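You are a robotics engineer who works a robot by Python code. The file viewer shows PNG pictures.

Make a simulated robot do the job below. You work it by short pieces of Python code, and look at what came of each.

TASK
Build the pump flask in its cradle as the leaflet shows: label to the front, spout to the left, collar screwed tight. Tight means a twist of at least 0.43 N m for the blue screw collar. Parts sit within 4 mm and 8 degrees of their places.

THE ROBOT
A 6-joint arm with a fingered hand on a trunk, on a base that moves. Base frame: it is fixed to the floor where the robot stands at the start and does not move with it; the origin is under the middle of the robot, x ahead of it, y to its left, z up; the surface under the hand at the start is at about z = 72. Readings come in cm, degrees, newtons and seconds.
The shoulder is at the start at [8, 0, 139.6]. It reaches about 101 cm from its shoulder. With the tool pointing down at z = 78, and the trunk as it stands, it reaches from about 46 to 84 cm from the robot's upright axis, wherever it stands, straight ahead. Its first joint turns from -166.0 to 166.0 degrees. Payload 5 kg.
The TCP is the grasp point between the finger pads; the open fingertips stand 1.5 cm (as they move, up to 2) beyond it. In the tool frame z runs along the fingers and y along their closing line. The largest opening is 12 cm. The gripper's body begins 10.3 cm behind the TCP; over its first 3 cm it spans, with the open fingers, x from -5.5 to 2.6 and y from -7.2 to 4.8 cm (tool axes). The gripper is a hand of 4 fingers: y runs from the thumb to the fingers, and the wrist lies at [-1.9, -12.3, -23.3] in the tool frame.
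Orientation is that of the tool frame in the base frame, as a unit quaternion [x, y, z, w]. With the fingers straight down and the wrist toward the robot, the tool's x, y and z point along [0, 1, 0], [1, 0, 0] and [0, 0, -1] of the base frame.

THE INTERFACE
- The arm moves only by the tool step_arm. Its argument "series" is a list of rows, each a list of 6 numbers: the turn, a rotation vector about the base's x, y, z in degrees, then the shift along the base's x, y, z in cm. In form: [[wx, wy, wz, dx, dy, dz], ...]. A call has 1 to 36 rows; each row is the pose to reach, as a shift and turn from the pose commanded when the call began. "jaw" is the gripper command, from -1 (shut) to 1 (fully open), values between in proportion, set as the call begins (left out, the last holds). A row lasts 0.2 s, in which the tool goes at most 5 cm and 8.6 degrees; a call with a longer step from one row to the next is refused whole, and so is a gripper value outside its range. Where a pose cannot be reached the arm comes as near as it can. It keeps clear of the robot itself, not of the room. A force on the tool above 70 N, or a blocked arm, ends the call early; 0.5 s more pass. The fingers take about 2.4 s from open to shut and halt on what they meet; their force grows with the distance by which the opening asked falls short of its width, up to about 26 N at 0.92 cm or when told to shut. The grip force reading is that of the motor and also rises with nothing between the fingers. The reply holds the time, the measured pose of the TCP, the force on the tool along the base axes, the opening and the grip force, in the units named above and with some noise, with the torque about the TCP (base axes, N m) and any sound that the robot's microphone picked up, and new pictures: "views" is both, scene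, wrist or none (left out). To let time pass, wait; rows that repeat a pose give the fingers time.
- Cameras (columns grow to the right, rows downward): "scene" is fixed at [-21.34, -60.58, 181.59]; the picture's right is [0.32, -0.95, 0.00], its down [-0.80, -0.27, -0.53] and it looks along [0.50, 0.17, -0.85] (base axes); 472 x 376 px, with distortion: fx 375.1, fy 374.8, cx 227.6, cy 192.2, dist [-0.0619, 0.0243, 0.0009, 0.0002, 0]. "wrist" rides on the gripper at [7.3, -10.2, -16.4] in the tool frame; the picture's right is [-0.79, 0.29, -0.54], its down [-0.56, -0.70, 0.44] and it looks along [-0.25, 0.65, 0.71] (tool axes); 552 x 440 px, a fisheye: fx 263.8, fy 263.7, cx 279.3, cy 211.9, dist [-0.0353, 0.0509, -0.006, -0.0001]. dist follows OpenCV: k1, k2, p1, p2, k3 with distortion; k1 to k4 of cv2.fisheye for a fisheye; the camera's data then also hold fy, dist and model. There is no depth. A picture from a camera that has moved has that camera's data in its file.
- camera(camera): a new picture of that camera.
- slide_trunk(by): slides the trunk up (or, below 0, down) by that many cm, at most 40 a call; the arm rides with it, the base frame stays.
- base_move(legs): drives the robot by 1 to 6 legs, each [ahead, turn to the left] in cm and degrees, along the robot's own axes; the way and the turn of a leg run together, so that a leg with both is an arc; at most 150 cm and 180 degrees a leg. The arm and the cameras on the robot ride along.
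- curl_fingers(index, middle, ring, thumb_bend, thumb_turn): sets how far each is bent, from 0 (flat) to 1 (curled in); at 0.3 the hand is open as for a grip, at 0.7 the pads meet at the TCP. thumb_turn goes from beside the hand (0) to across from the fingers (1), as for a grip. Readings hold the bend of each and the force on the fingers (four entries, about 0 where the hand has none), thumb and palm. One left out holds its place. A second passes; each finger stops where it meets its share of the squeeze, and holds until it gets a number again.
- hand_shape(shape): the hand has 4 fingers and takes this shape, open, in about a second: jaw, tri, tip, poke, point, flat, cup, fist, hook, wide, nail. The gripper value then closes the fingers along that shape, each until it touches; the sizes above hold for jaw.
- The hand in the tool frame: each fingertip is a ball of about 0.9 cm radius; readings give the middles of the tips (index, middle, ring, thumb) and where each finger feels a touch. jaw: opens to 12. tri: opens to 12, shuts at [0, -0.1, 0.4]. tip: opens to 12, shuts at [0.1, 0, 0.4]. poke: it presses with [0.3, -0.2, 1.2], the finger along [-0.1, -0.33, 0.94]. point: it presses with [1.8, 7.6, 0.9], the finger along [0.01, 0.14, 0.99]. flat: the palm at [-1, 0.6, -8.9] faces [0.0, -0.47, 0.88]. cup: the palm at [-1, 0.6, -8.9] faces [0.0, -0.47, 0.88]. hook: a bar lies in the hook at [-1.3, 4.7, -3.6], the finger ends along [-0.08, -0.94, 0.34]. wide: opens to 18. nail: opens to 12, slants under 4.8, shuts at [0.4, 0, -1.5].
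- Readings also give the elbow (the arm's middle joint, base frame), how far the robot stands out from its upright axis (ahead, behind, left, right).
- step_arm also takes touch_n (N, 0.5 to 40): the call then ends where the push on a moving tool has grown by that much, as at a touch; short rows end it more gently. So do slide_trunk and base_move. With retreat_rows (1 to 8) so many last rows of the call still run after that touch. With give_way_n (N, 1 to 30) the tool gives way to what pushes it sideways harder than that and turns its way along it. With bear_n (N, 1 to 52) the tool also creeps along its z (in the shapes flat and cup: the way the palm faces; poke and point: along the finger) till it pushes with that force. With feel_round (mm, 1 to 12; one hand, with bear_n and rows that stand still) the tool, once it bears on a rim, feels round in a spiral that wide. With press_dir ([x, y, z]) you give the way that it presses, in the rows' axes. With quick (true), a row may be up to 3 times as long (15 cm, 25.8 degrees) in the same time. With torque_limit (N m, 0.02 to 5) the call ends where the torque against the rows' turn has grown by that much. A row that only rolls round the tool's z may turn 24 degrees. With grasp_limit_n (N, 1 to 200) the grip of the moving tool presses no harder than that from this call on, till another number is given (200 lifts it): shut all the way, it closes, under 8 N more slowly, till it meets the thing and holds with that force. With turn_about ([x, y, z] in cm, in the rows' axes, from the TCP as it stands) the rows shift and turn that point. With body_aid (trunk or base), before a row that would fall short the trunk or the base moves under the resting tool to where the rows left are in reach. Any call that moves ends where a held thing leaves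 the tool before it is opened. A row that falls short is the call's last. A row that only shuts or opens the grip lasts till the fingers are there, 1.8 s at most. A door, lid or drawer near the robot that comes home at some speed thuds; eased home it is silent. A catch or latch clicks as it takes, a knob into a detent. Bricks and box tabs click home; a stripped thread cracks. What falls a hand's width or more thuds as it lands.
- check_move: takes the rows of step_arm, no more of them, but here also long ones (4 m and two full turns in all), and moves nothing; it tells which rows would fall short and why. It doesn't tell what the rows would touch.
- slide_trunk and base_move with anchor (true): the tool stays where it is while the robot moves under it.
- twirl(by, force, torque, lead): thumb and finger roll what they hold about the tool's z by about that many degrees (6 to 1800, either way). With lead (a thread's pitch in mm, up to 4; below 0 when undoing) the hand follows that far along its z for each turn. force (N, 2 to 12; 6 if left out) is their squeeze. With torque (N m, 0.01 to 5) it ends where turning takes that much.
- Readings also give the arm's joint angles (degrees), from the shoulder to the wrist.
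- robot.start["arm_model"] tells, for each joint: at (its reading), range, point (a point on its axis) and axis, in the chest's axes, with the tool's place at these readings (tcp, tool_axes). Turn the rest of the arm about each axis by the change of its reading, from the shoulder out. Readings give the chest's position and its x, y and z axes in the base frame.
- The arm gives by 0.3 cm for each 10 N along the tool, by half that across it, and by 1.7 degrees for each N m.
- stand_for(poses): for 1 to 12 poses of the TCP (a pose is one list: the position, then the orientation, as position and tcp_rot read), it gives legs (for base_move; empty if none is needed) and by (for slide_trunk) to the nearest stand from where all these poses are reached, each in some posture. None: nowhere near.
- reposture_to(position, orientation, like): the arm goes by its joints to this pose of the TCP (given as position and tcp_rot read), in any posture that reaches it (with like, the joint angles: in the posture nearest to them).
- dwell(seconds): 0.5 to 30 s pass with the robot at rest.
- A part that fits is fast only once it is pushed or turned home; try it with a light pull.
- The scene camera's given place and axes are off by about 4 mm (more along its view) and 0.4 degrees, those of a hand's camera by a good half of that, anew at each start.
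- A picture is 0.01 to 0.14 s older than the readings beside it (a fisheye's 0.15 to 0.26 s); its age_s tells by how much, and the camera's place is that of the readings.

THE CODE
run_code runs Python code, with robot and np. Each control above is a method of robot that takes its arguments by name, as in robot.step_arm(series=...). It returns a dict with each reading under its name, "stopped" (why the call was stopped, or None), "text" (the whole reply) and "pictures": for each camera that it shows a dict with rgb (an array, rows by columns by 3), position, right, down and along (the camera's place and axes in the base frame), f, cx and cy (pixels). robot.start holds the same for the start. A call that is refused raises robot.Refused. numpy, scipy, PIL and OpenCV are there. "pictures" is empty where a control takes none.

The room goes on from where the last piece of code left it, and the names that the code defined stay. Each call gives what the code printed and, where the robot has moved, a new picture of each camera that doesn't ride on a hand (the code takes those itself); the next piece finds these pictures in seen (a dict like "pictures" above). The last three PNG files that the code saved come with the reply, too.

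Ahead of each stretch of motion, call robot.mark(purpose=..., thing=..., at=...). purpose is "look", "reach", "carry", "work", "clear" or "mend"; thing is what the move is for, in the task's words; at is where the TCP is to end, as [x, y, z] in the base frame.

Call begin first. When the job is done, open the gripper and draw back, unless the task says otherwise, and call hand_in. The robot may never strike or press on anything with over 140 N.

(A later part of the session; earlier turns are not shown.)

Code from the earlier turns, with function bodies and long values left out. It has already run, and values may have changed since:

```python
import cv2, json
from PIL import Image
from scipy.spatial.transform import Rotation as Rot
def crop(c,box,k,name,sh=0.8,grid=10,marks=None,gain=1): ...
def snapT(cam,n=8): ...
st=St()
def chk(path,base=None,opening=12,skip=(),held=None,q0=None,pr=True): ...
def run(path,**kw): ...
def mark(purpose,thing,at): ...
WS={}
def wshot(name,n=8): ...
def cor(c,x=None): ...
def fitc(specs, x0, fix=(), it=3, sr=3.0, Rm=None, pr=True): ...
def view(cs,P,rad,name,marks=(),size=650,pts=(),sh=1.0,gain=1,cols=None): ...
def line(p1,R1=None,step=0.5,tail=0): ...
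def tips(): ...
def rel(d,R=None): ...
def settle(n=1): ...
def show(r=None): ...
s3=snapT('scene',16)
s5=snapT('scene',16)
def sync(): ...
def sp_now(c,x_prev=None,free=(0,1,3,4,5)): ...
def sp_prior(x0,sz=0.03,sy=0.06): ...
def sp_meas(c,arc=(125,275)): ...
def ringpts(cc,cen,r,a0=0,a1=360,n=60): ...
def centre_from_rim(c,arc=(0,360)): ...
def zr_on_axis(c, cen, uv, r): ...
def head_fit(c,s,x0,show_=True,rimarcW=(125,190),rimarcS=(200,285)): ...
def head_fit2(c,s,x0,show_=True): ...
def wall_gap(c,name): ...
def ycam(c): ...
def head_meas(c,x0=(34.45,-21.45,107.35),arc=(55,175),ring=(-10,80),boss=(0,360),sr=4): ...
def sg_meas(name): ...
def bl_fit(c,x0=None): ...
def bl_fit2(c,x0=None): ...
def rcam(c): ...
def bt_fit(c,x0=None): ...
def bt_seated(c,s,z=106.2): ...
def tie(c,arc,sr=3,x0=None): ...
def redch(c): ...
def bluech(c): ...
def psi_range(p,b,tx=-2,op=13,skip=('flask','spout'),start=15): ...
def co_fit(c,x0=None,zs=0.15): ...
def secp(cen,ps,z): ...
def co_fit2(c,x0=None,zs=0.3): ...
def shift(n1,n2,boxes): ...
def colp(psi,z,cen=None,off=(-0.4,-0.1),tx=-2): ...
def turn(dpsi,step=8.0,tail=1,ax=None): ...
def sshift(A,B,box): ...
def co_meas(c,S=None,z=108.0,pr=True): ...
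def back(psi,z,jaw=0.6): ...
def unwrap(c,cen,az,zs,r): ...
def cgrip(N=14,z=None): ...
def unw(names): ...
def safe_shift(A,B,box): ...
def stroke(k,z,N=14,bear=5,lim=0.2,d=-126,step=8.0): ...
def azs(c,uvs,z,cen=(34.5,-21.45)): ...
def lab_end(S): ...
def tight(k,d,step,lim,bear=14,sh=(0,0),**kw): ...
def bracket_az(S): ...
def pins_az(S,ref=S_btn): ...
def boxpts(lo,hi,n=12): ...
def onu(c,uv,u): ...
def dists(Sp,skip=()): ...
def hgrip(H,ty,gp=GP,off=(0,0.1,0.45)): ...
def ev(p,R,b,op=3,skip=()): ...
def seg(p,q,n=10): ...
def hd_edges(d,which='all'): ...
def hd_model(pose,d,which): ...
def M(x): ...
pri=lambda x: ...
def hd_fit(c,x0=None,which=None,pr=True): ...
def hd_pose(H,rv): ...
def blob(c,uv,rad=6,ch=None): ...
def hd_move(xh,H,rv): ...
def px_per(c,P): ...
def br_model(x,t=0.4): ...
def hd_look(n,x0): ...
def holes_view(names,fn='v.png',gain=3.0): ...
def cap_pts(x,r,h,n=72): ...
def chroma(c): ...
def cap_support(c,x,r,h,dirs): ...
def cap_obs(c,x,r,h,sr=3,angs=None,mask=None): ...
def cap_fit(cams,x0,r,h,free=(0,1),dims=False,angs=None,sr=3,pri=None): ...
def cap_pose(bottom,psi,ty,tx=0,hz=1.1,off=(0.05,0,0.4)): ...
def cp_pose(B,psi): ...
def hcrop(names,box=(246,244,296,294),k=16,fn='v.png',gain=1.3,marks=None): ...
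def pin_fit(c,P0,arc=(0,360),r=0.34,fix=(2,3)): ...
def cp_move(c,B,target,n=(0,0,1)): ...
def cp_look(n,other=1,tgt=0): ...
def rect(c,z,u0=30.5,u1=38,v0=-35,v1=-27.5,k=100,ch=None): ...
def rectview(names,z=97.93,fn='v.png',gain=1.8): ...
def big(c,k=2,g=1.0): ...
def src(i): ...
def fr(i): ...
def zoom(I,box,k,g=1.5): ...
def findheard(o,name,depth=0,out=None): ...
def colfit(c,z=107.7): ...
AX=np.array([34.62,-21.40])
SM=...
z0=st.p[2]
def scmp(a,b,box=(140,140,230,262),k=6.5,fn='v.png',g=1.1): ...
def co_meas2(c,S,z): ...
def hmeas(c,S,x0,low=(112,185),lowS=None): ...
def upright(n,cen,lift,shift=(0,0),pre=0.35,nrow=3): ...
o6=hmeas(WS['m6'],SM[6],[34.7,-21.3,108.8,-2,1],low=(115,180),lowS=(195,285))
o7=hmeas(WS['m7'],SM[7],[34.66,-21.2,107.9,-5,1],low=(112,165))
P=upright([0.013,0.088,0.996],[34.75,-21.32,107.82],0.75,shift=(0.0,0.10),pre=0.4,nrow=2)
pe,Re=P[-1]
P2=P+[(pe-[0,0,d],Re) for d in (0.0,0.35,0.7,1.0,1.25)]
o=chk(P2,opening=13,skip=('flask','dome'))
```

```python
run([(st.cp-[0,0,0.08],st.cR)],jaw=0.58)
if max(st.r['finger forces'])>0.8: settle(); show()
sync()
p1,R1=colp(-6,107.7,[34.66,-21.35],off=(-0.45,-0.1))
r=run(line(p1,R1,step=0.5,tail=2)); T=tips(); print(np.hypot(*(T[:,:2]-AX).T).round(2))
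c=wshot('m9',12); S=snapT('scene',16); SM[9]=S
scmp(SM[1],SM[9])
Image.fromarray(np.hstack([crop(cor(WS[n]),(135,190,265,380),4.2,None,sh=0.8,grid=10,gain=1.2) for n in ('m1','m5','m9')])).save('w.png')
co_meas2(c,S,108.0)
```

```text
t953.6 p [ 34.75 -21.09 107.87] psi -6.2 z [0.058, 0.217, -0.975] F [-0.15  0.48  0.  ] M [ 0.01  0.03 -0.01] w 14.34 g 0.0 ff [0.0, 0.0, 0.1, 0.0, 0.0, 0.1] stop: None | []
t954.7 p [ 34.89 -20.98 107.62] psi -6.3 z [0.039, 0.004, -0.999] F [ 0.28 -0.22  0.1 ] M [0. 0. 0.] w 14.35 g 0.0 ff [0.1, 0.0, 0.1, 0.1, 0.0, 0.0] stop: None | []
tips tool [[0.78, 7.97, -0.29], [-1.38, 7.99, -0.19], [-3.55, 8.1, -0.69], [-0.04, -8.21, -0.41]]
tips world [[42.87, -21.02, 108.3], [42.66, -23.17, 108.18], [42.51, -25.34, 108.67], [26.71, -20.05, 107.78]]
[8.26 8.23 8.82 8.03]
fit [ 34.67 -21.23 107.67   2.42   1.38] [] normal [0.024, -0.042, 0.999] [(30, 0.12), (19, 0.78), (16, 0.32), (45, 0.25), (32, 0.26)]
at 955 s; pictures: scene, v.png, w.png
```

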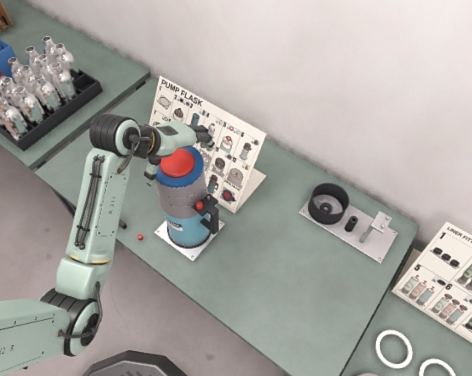

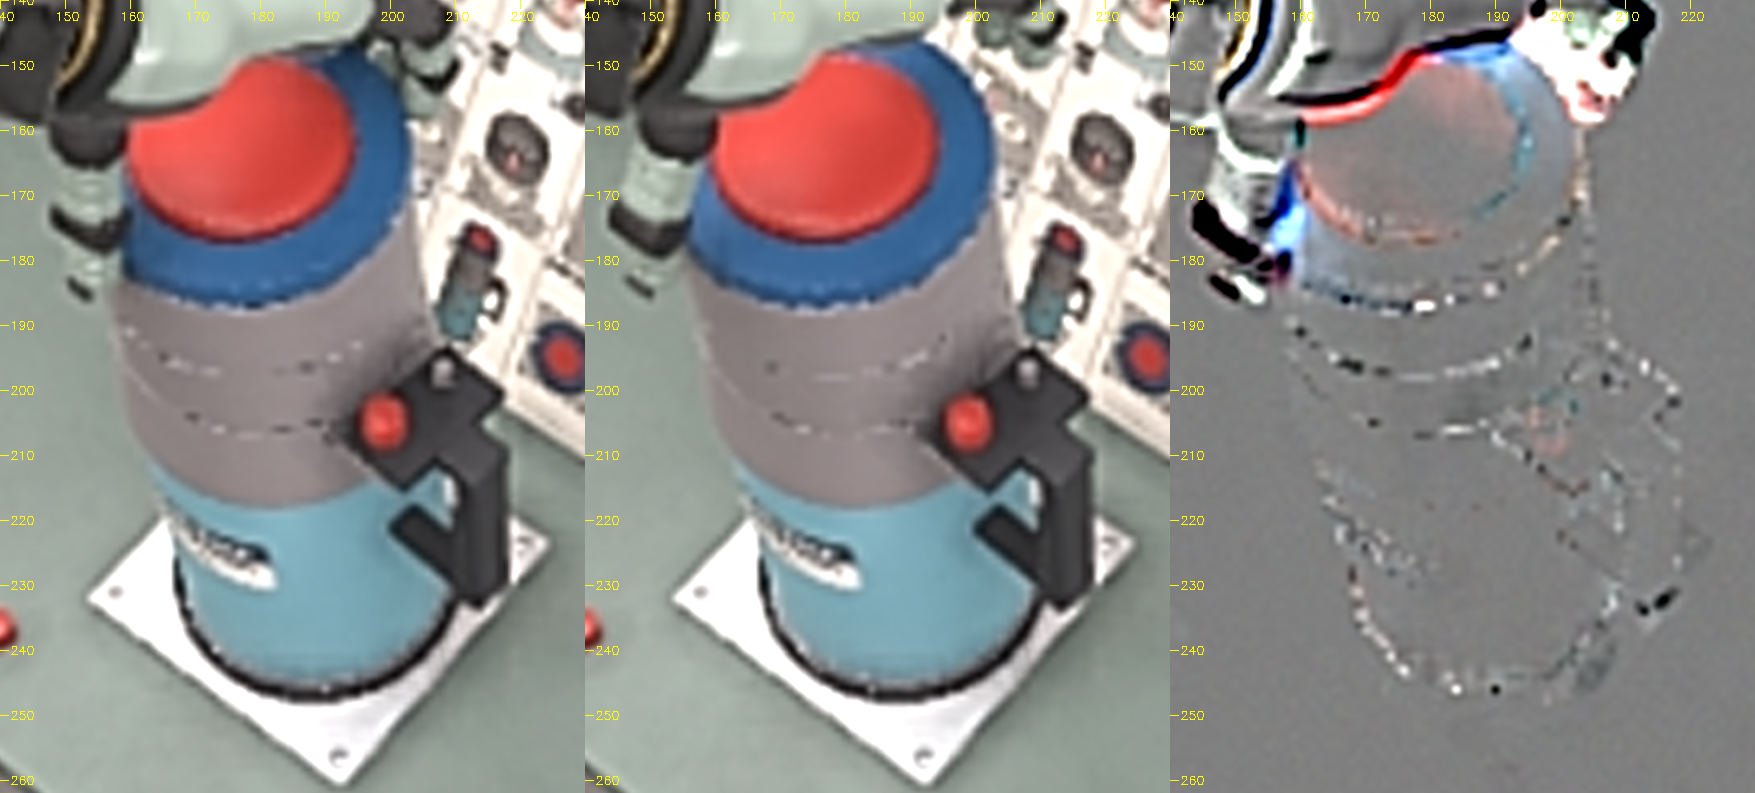

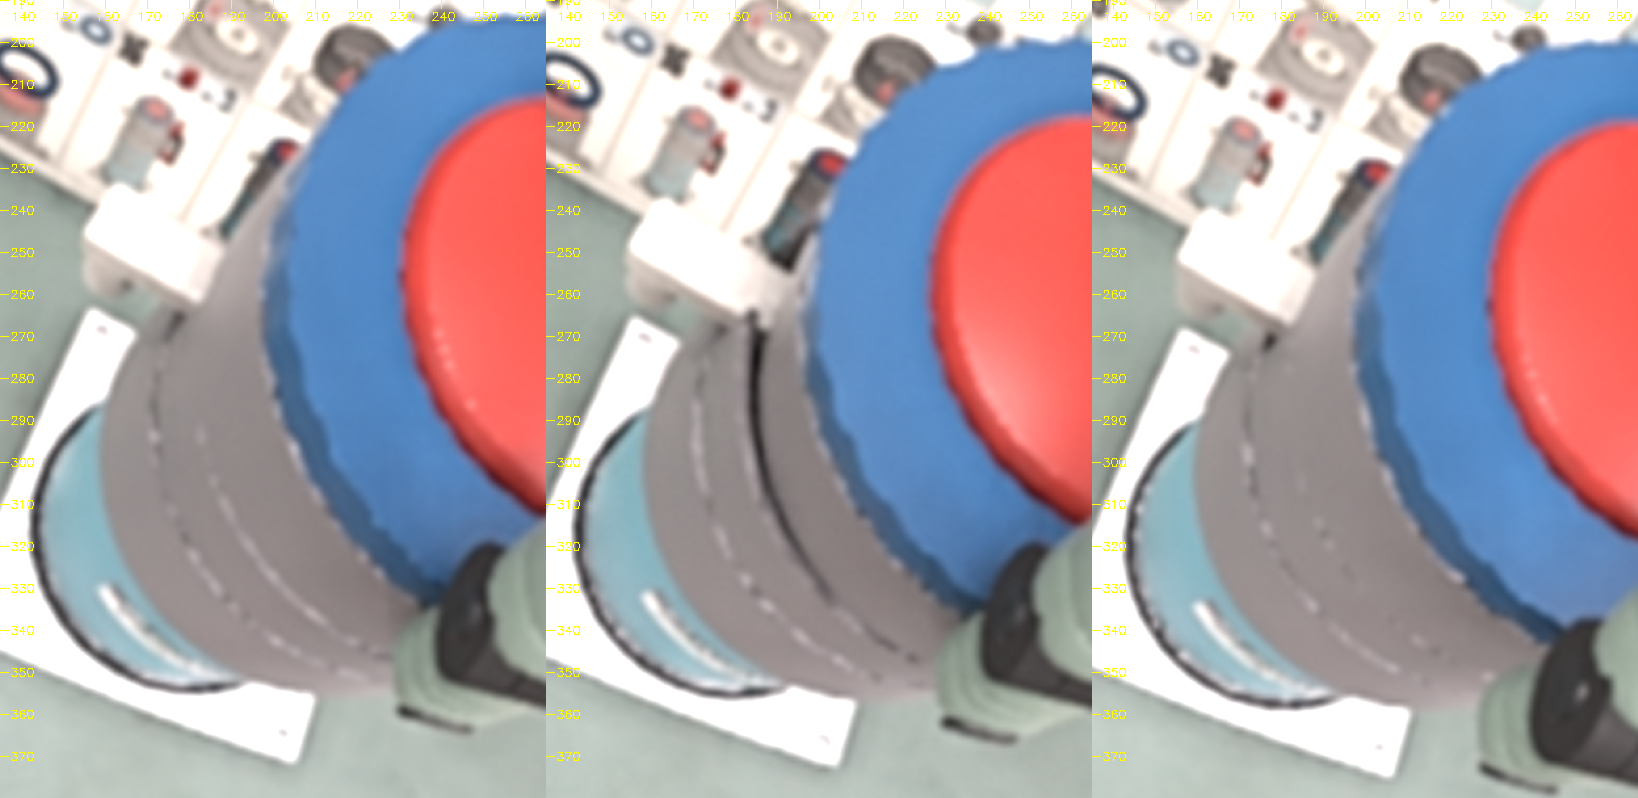

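```python
p1=st.cp+[-0.08,-0.08,-0.5]
r=run([(p1,st.cR)]*5,jaw=-1,grasp_limit_n=16); print(st.r.get('touch'),st.r.get('mean force'))
z1=st.p[2]
r=run([rel([0,0,0])]*8,bear_n=18,press_dir=[0,0,-1]); print('sank',round(z1-st.p[2],2),st.r.get('touch'),st.r.get('mean force'))
S=snapT('scene',12); SM[10]=S; c=wshot('m10',6); zp=st.p[2]
r=run([rel([0,0,z]) for z in (0.3,0.6,0.8,0.95,1.05,1.05,1.05,1.05)]); print('rose',round(st.p[2]-zp,2),st.r.get('mean force'),st.r.get('touch'))
S=snapT('scene',12); SM[11]=S; c=wshot('m11',6)
scmp(SM[9],SM[11])
```

```text
t956.2 p [ 34.79 -20.97 107.31] psi -6.3 z [0.042, 0.007, -0.999] F [0.57 0.19 3.  ] M [ 0.03 -0.05 -0.03] w 11.98 g 16.2 ff [10.0, 1.8, 0.0, 0.0, 11.1, 0.0] stop: None | []
[[0.82, 5.89, -0.09], [-1.28, 5.97, 0.42], None, [-0.09, -6.43, -0.58]] [0.17, 0.17, 1.11]
   >>> 957.9 ['heard: snap']
t957.9 p [ 34.8  -20.79 107.21] psi -6.3 z [0.042, 0.004, -0.999] F [-0.94  0.64 17.8 ] M [ 0.02  0.14 -0.04] w 12.03 g 15.9 ff [11.1, 5.1, 0.3, 0.0, 18.7, 0.0] stop: None | ['heard: snap']
sank 0.1 [[0.73, 6.06, -0.22], [-1.45, 6.06, 0.4], [-3.38, 5.67, 0.06], [-0.04, -6.42, -0.91]] [-1.02, 0.94, 14.77]
t959.6 p [ 34.87 -20.97 107.39] psi -6.2 z [0.035, 0.002, -0.999] F [-0.18  1.2   2.8 ] M [0.05 0.04 0.02] w 12.04 g 16.1 ff [10.1, 5.2, 1.6, 0.0, 17.2, 0.0] stop: None | []
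rose 0.18 [0.05, 1.15, 2.48] [[0.73, 6.04, -0.12], [-1.38, 6.12, 0.39], [-3.3, 5.66, 0.04], [0.02, -6.41, -0.43]]
at 960 s; pictures: scene, v.png
```

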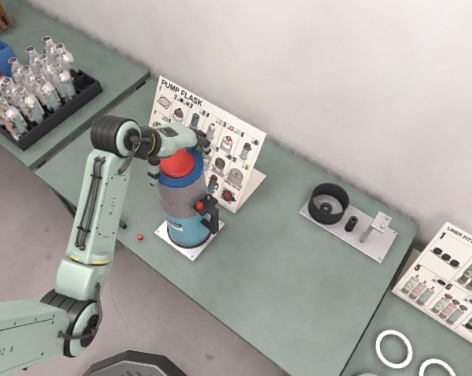

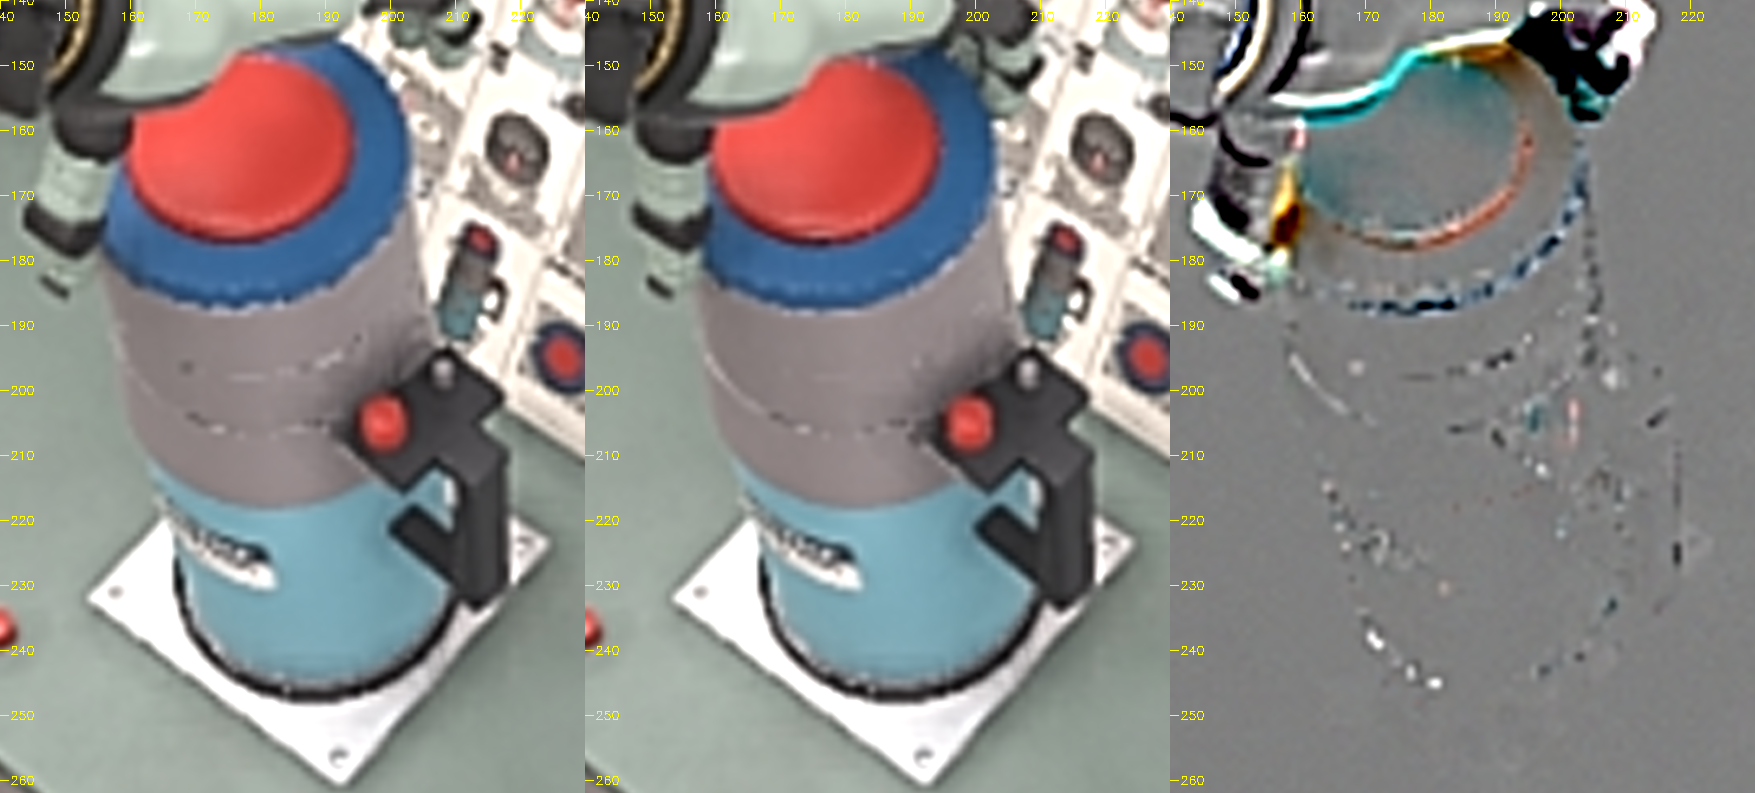

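```python
zq=st.p[2]
r=run([rel([0,0,z]) for z in (0.3,0.55,0.75,0.9,0.9,0.9,0.9)]); print('rose',round(st.p[2]-zq,2),st.r.get('mean force'),st.r.get('touch'))
S=snapT('scene',10); SM[12]=S; c=wshot('m12',5)
scmp(SM[11],SM[12])
```

```text
t961.5 p [ 34.69 -21.08 108.31] psi -6.2 z [0.034, 0.001, -0.999] F [-0.42 -0.66 -8.7 ] M [ 0.04  0.15 -0.03] w 12.06 g 15.8 ff [8.6, 5.6, 1.8, 0.1, 16.1, 0.1] stop: None | []
rose 0.92 [-0.48, 0.25, -7.38] [[0.74, 6.18, -0.06], [-1.36, 6.21, 0.45], [-3.25, 5.6, 0.13], [0.01, -6.41, -0.29]]
at 961 s; pictures: scene, v.png
```

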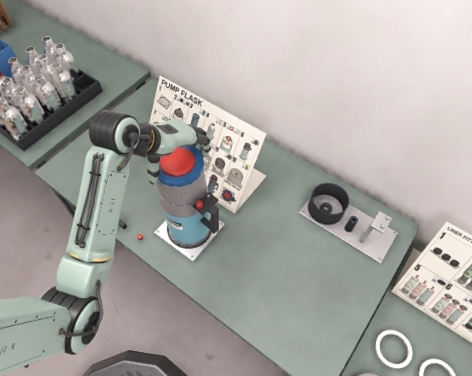

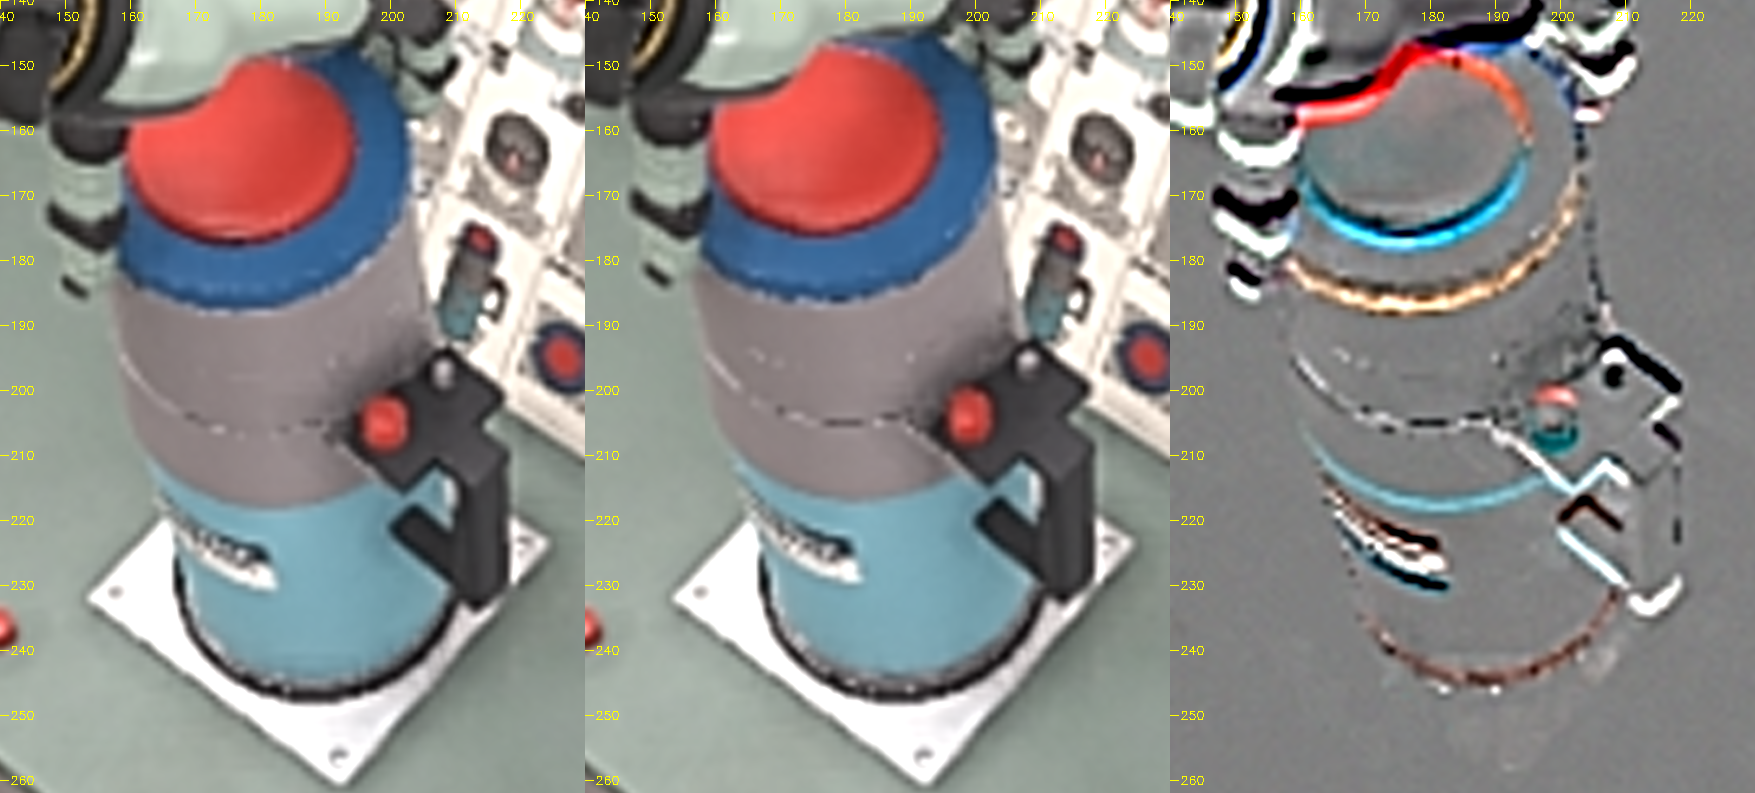

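```python
def footunwrap(S,zs=np.arange(76,71.9,-0.02),az=np.arange(150,320,0.25),r=6.55):
    return unwrap(S,(34.55,-21.45),az,zs,r)
ims=[np.clip(footunwrap(x)*1.3,0,255).astype(np.uint8) for x in (s3,s5,SM[11],SM[12])]
Image.fromarray(cv2.resize(np.vstack(ims),None,fx=1.6,fy=1.4)).save('v.png')
ims=[crop(cor(WS[n]),(135,290,205,365),10,None,sh=0.8,grid=10,gain=1.0) for n in ('m11','m12')]
Image.fromarray(np.hstack(ims)).save('w.png')
ims=[crop(x,(163,225,215,252),16,None,sh=1.0,grid=10,gain=1.2) for x in (s3,s5,SM[11],SM[12])]
Image.fromarray(np.vstack([np.hstack(ims[:2]),np.hstack(ims[2:])])).save('a.png')
```

```text
at 961 s; pictures: v.png, w.png, a.png
```

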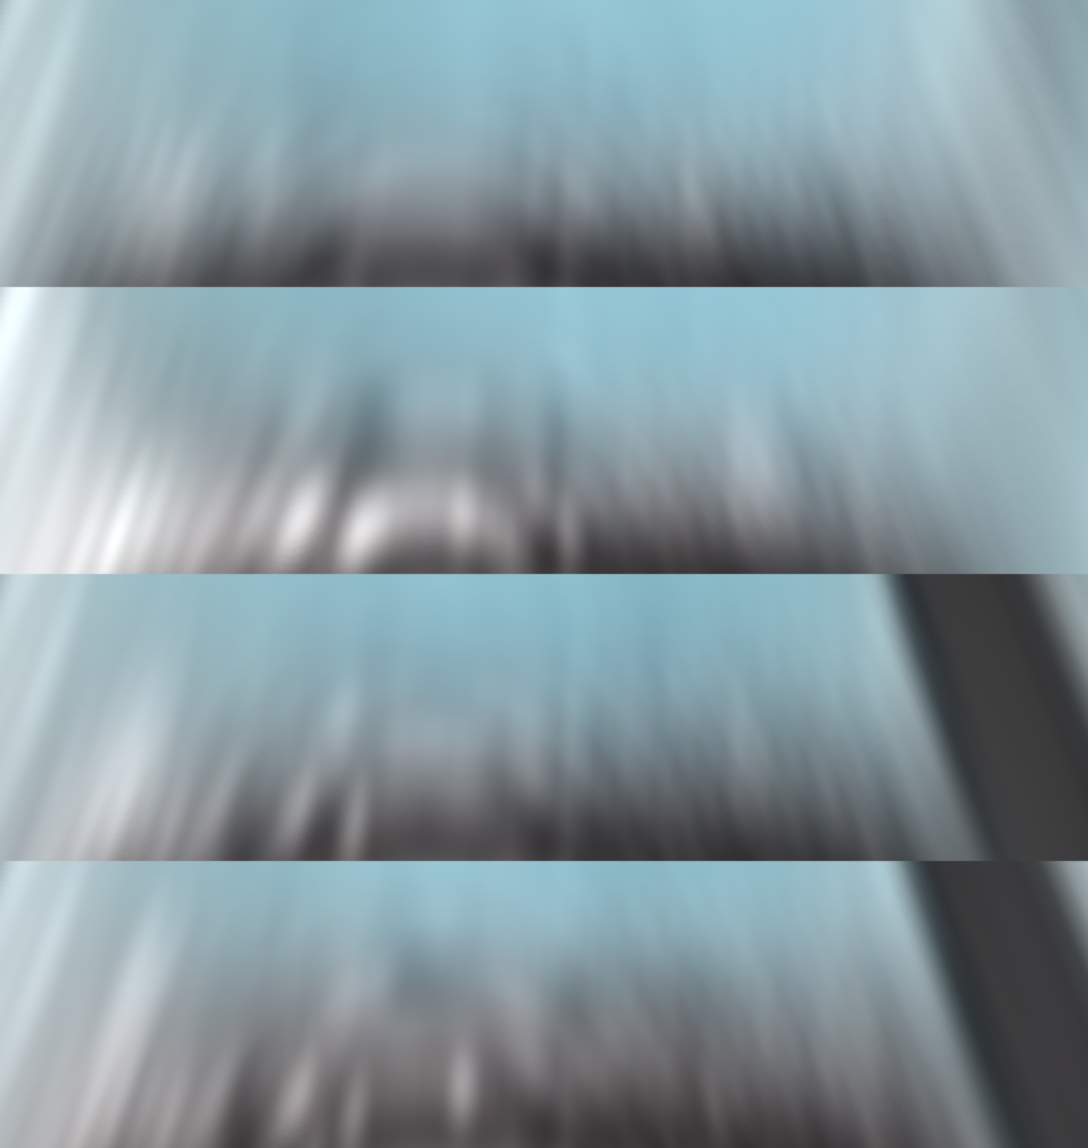

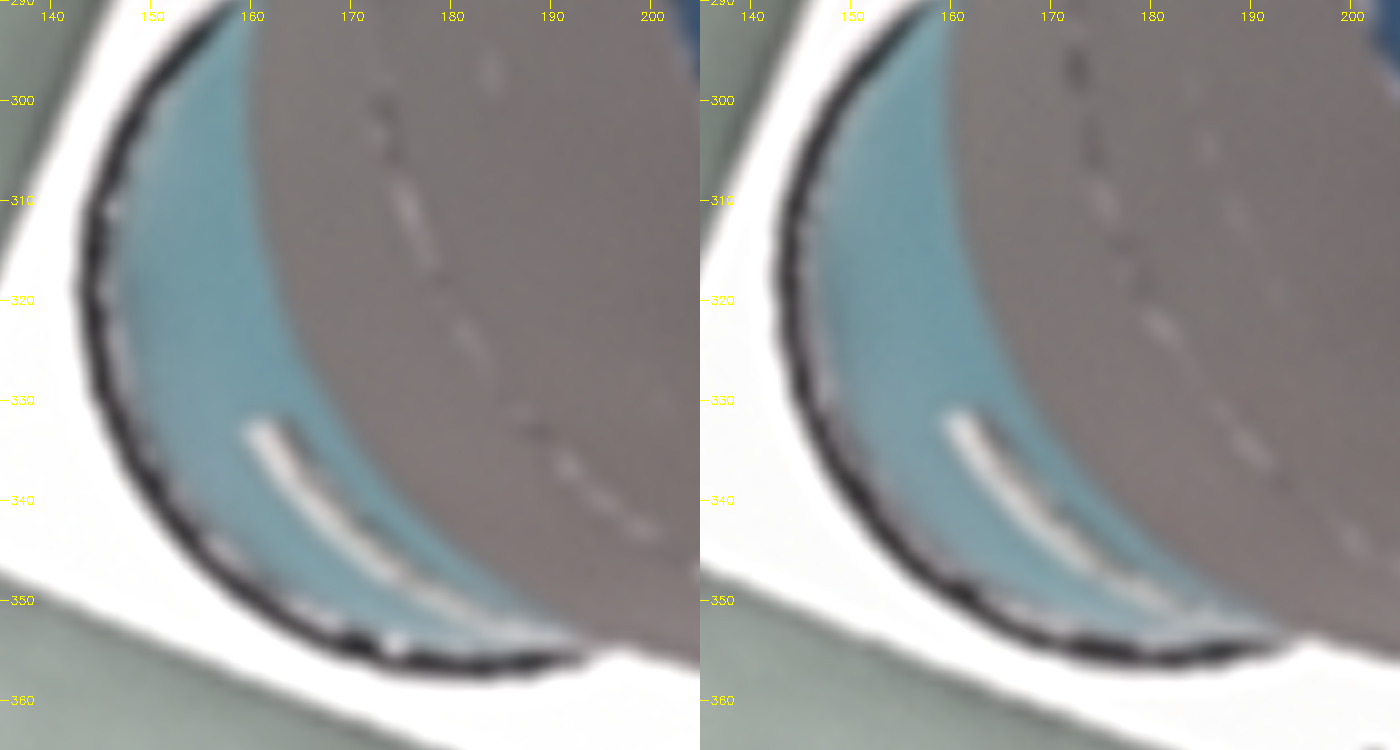

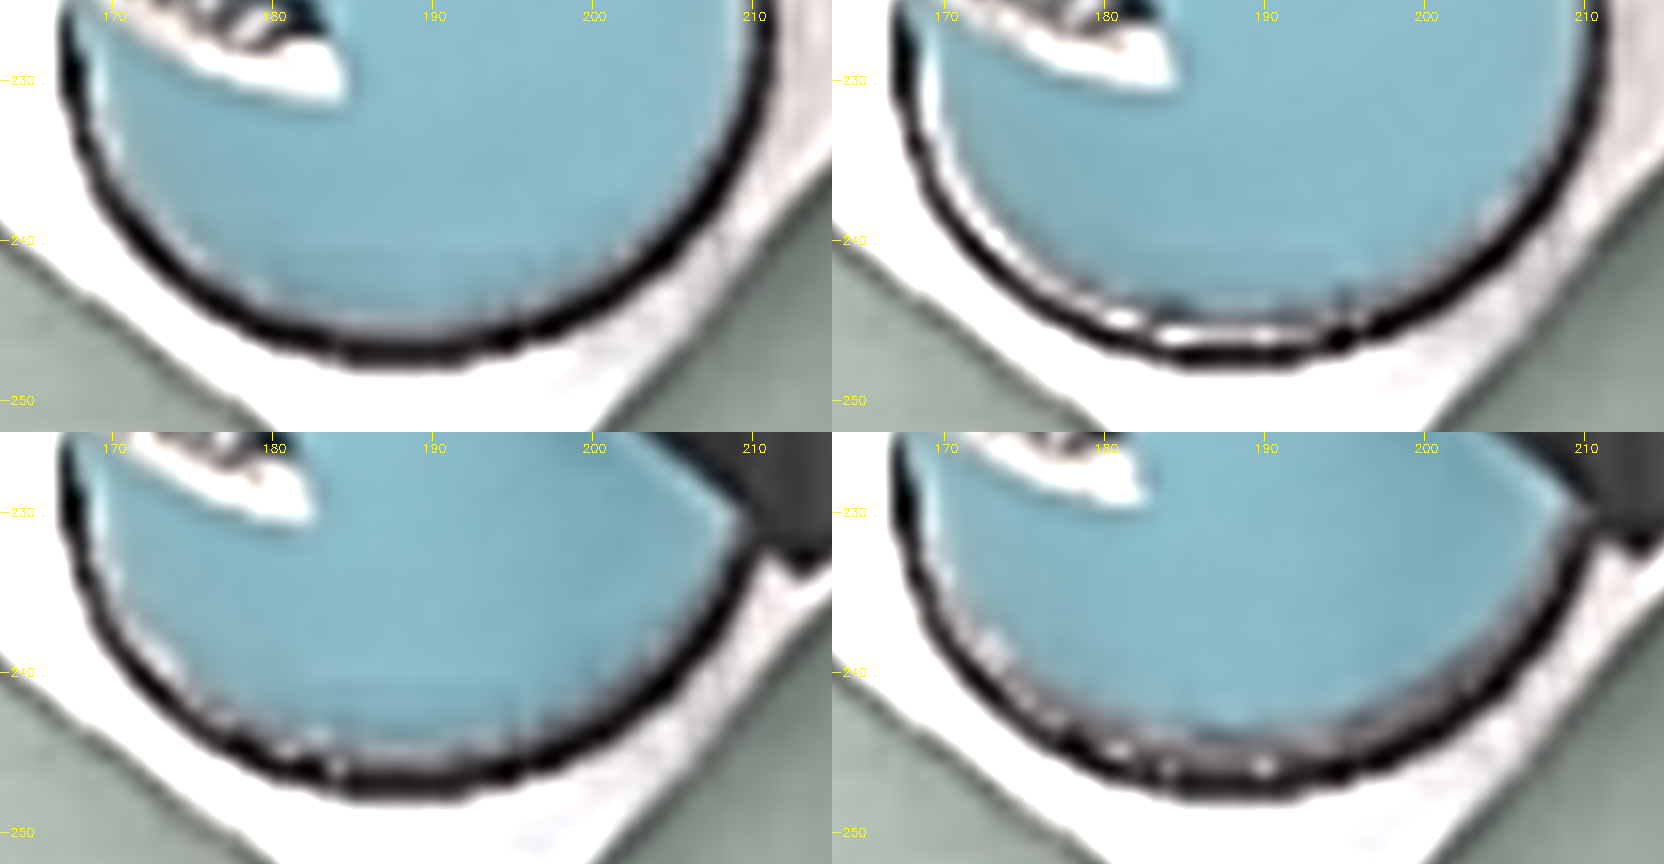

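```python
mark('mend','jacket',[34.75,-21.05,107.2])
P=turn(4.8,step=1.2,tail=0,ax=AX); pe,Re=P[-1]
P+=[(pe-[0,0,d],Re) for d in (0.3,0.6,0.85,1.0,1.0)]
r=run(P); print(st.r.get('touch'))
S=snapT('scene',8); SM[13]=S; print('label',lab_end(S))
z1=st.p[2]
r=run([rel([0,0,0])]*10,bear_n=28,press_dir=[0,0,-1]); print('sank',round(z1-st.p[2],2),st.r.get('touch'),st.r.get('mean force'))
S=snapT('scene',12); SM[14]=S; c=wshot('m14',6); print('label',lab_end(S))
scmp(SM[11],SM[14])
```

```text
t963.5 p [ 34.66 -21.07 107.53] psi -1.2 z [0.04, 0.0, -0.999] F [-0.43  1.65  1.1 ] M [0.02 0.21 0.03] w 12.05 g 15.5 ff [9.8, 5.6, 2.0, 0.0, 17.5, 0.0] stop: None | []
[[0.8, 6.16, 0.15], [-1.39, 6.2, 0.5], [-3.24, 5.75, 0.11], [-0.08, -6.32, -0.39]]
label 217.3
t965.6 p [ 34.59 -20.9  107.45] psi -1.2 z [0.045, 0.004, -0.999] F [ 0.86  1.23 20.  ] M [0.   0.41 0.05] w 11.81 g 15.5 ff [10.5, 5.6, 2.0, 0.0, 19.9, 0.0] stop: None | []
sank 0.08 [[0.78, 6.15, -0.1], [-1.38, 6.25, 0.43], [-3.38, 5.55, 0.06], [-0.02, -6.44, -0.6]] [0.96, 1.43, 17.11]
label 217.3
at 966 s; pictures: scene, v.png
```

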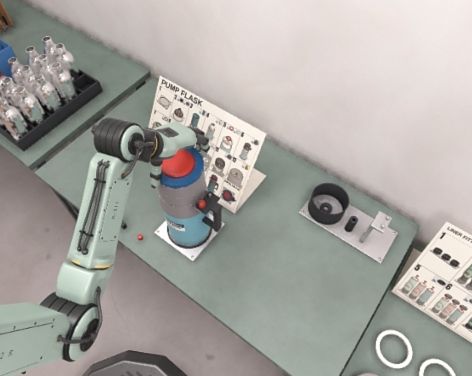

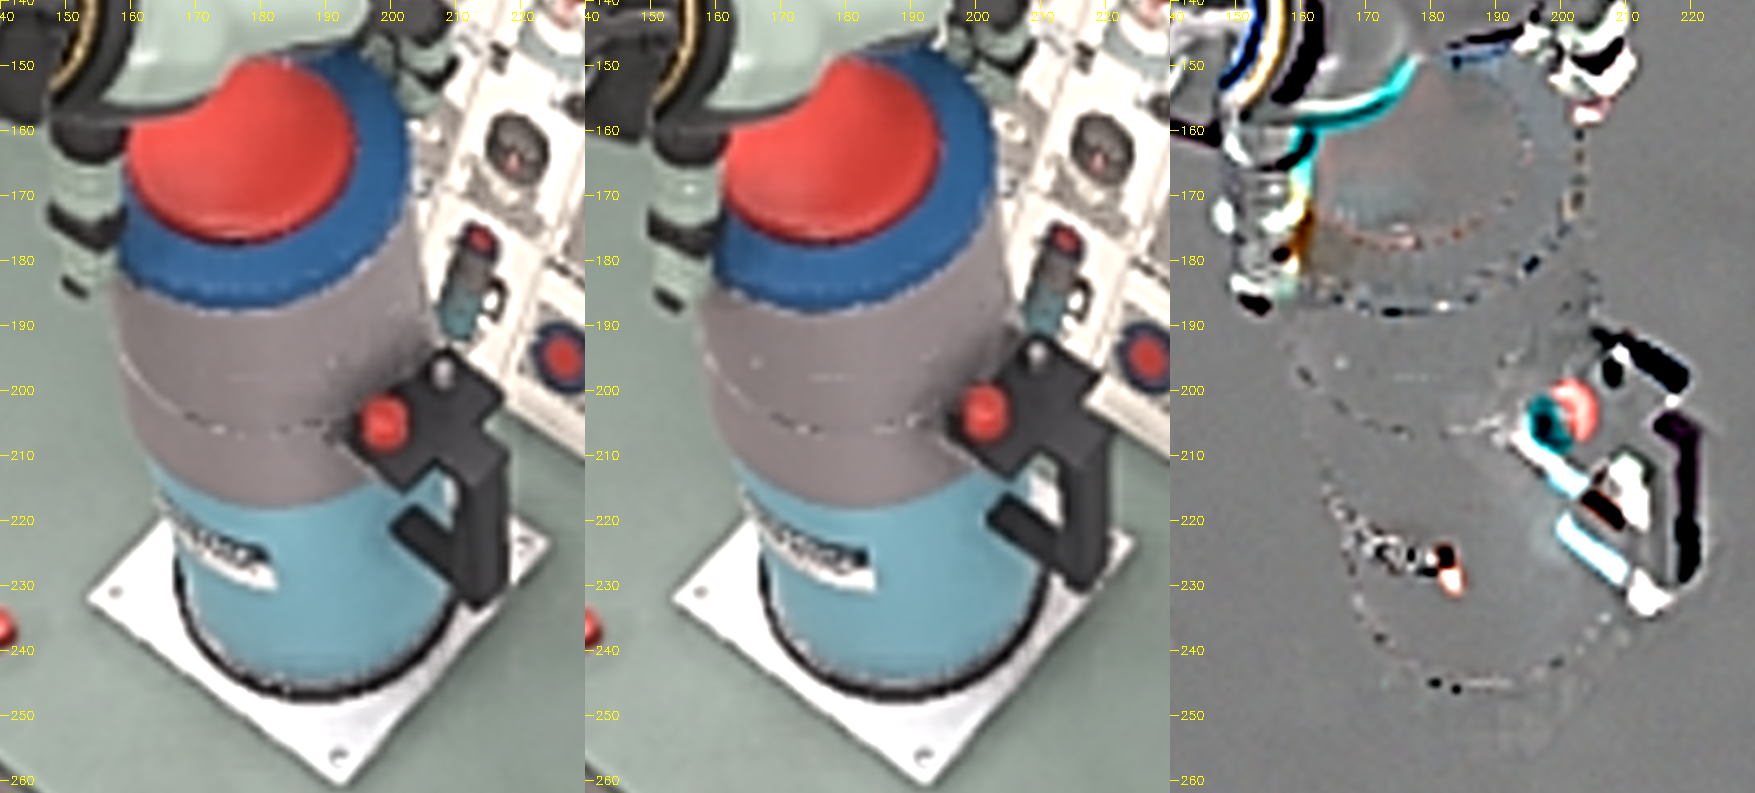

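```python
z1=st.p[2]
r=run([rel([0,0,0])]*3,jaw=-1,grasp_limit_n=24); print(st.r.get('mean force'))
r=run([rel([0,0,0])]*12,bear_n=36,press_dir=[0,0,-1]); print('sank',round(z1-st.p[2],2),st.r.get('touch'),st.r.get('mean force')); print(r['text'][-400:])
S=snapT('scene',12); SM[15]=S; c=wshot('m15',6); print('label',lab_end(S))
scmp(SM[14],SM[15])
```

```text
t966.4 p [ 34.56 -20.89 107.44] psi -1.2 z [0.047, 0.003, -0.999] F [-0.94  0.96 18.6 ] M [0.03 0.33 0.02] w 12.01 g 24.2 ff [15.1, 8.0, 2.7, 0.1, 26.9, 0.0] stop: None | []
[0.78, 1.42, 19.4]
t969.1 p [ 34.62 -20.96 107.25] psi -1.3 z [0.054, 0.005, -0.999] F [-0.72  1.24 28.7 ] M [0.02 0.39 0.06] w 12.0 g 24.0 ff [16.5, 7.4, 2.7, 0.0, 28.6, 0.1] stop: None | []
sank 0.2 [[0.9, 6.11, -0.06], [-1.38, 6.08, 0.36], [-3.3, 5.69, 0.04], [0.06, -6.36, -0.73]] [-0.22, 1.57, 27.32]
.2, 12.3, 0.0, 111.4, -12.9, -85.8, 17.3]
elbow: [-17.14, -28.79, 114.09]
joints allow a turn about the tool's z of: [70.0, -110.0]
trunk travel left (down, up): [-80.9, 3.1]
robot x, y, heading: [-37.0, -26.96, -19.0]
stands out: [70.4, 29.6, 33.8, 33.8]
chest position: [-37.45, -26.72, 152.94]
chest axes: [[0.947, -0.3211, 0.0027], [0.3211, 0.947, 0.0006], [-0.0027, 0.0003, 1.0]]
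stops so far: 1
label 217.3
at 969 s; pictures: scene, v.png
```

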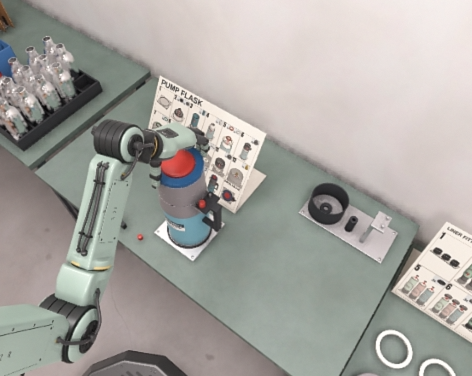

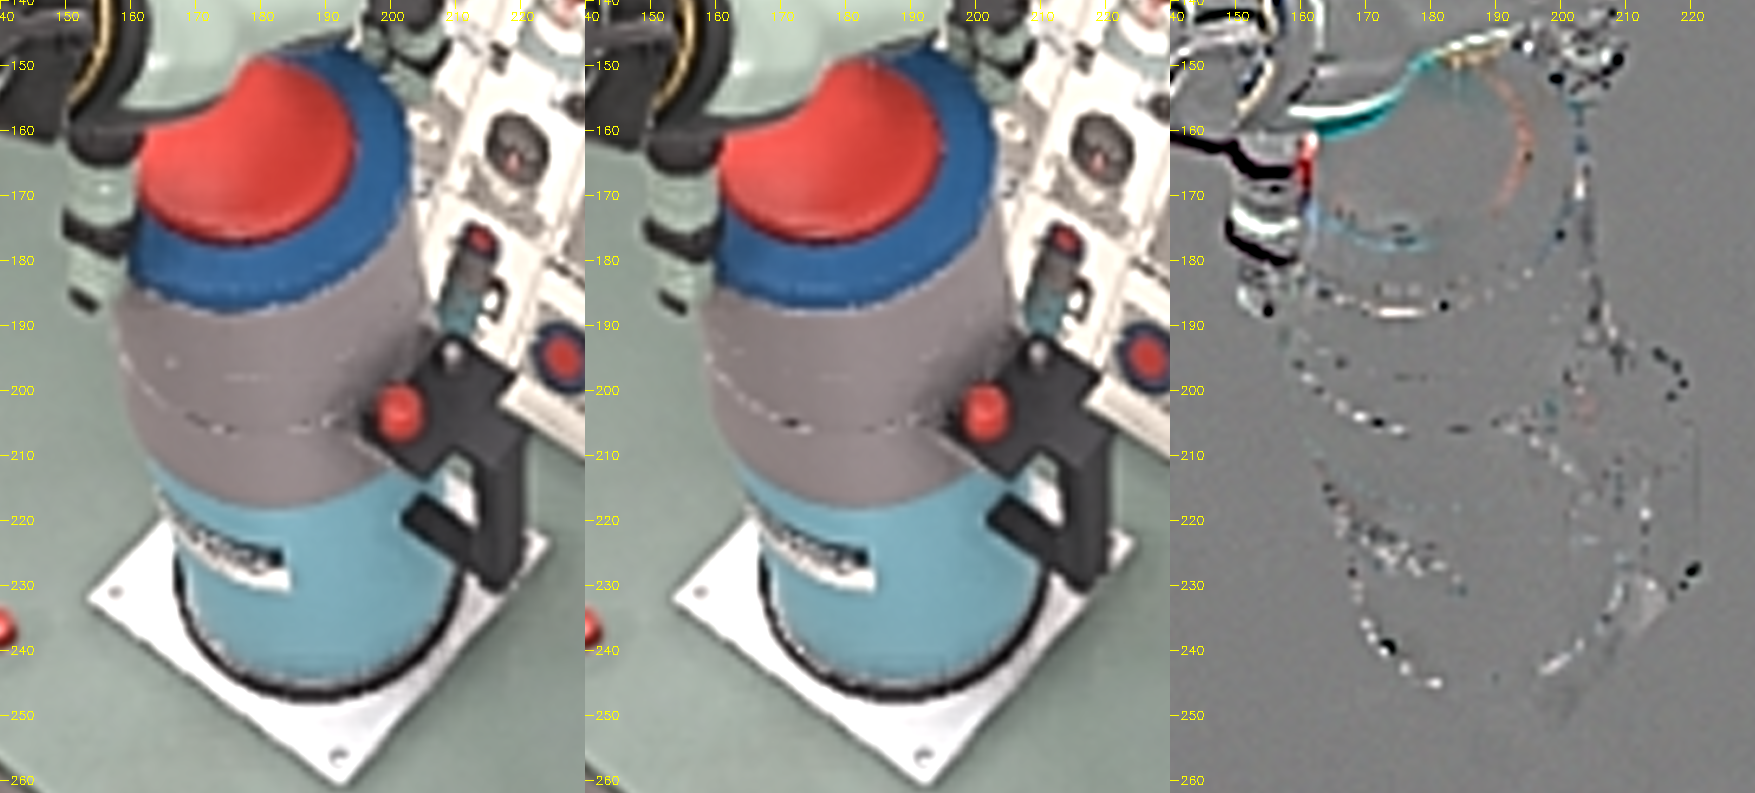

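```python
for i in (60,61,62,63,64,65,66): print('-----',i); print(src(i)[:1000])
view([WS['plate_done'],WS['pad_done'],WS['jk_p'],WS['jk_p3'],WS['jk_done'],WS['cp_0']],np.array([34.5,-21.5,73]),9,'v.png',size=560,cols=3,gain=1.1)
```

```text
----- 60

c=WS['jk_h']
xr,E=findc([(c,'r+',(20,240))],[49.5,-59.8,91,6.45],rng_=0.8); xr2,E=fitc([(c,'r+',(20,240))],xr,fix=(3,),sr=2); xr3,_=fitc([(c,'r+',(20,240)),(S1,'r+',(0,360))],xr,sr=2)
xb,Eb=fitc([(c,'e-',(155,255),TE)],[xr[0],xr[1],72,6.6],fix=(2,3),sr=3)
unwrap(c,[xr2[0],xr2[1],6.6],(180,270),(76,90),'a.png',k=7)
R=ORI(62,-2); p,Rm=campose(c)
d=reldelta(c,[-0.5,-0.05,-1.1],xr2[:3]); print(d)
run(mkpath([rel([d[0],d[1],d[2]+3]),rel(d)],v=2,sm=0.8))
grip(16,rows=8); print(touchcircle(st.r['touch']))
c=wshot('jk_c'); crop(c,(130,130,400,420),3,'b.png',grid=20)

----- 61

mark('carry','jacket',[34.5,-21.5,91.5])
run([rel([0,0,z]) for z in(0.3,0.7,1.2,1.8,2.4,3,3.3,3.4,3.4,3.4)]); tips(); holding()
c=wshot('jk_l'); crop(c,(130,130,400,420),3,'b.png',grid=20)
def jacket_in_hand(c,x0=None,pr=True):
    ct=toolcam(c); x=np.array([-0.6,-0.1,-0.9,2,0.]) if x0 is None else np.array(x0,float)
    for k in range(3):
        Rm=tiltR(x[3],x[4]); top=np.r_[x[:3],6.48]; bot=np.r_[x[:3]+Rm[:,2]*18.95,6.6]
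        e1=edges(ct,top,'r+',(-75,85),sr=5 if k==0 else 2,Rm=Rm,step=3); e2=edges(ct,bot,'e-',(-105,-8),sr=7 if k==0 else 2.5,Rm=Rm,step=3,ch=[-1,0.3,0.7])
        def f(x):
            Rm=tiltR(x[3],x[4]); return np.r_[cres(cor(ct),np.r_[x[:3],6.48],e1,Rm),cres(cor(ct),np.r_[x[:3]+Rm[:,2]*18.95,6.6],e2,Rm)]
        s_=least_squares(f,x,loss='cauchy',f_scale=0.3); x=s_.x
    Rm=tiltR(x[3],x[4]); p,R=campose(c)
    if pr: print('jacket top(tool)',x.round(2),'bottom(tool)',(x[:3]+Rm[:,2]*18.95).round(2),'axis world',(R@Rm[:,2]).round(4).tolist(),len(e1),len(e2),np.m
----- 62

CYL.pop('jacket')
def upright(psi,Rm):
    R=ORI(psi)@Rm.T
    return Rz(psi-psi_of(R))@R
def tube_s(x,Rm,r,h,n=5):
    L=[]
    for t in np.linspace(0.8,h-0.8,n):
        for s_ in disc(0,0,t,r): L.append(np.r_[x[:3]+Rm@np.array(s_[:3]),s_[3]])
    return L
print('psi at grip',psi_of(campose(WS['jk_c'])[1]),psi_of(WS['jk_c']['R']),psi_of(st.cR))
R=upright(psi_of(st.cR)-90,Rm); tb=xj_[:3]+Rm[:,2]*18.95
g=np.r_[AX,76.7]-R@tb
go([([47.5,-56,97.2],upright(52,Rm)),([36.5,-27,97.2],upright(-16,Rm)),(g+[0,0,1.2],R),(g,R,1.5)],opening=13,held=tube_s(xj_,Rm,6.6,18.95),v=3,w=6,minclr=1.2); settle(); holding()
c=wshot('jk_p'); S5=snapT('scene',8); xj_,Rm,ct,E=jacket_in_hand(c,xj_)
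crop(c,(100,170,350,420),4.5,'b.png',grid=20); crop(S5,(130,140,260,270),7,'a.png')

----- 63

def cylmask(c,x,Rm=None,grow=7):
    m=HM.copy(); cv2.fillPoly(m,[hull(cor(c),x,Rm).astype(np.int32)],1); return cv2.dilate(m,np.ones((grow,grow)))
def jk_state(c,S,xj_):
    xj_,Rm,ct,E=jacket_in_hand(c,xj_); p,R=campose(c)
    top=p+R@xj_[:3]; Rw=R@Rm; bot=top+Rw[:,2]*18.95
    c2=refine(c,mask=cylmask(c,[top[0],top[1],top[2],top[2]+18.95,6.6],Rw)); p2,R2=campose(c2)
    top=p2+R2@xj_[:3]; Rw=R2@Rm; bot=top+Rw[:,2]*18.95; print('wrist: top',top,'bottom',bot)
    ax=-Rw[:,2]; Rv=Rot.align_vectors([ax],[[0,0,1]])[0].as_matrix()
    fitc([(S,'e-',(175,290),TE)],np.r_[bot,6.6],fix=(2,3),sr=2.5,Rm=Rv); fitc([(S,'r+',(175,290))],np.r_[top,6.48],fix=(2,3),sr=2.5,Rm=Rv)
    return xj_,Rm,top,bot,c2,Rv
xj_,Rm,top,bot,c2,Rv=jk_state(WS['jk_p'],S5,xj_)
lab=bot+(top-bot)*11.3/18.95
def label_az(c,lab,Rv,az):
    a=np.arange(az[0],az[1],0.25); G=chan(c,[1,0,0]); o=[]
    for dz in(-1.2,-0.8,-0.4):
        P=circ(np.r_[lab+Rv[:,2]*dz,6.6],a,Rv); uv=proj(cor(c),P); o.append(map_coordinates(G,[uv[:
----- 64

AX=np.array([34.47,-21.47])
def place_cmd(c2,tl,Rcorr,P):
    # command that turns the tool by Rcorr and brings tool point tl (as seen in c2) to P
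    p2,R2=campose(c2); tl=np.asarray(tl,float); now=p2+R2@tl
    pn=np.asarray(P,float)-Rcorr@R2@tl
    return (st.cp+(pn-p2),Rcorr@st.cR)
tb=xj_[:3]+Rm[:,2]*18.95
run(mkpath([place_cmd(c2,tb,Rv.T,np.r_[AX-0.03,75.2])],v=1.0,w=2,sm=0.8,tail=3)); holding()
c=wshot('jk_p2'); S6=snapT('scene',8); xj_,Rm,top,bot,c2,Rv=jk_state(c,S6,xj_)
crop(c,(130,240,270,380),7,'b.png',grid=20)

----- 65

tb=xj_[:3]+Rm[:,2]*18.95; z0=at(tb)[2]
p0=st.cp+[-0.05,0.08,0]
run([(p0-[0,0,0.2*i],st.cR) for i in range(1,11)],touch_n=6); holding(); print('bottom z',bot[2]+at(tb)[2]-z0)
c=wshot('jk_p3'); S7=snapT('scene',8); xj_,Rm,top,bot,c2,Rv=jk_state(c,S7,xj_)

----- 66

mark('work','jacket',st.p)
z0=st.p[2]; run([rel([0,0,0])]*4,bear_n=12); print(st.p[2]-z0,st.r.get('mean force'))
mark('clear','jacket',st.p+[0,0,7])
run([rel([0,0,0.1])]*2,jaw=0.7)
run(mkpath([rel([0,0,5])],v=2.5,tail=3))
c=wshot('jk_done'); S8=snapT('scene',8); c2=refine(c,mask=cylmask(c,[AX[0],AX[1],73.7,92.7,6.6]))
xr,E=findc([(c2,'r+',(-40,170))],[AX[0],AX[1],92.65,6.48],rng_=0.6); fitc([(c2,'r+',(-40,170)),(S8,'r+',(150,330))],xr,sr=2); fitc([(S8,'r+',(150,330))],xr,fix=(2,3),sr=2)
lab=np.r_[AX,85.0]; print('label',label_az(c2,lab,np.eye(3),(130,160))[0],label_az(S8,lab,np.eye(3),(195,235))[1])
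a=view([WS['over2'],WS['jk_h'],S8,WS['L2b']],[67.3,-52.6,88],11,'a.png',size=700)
at 969 s; pictures: v.png
```

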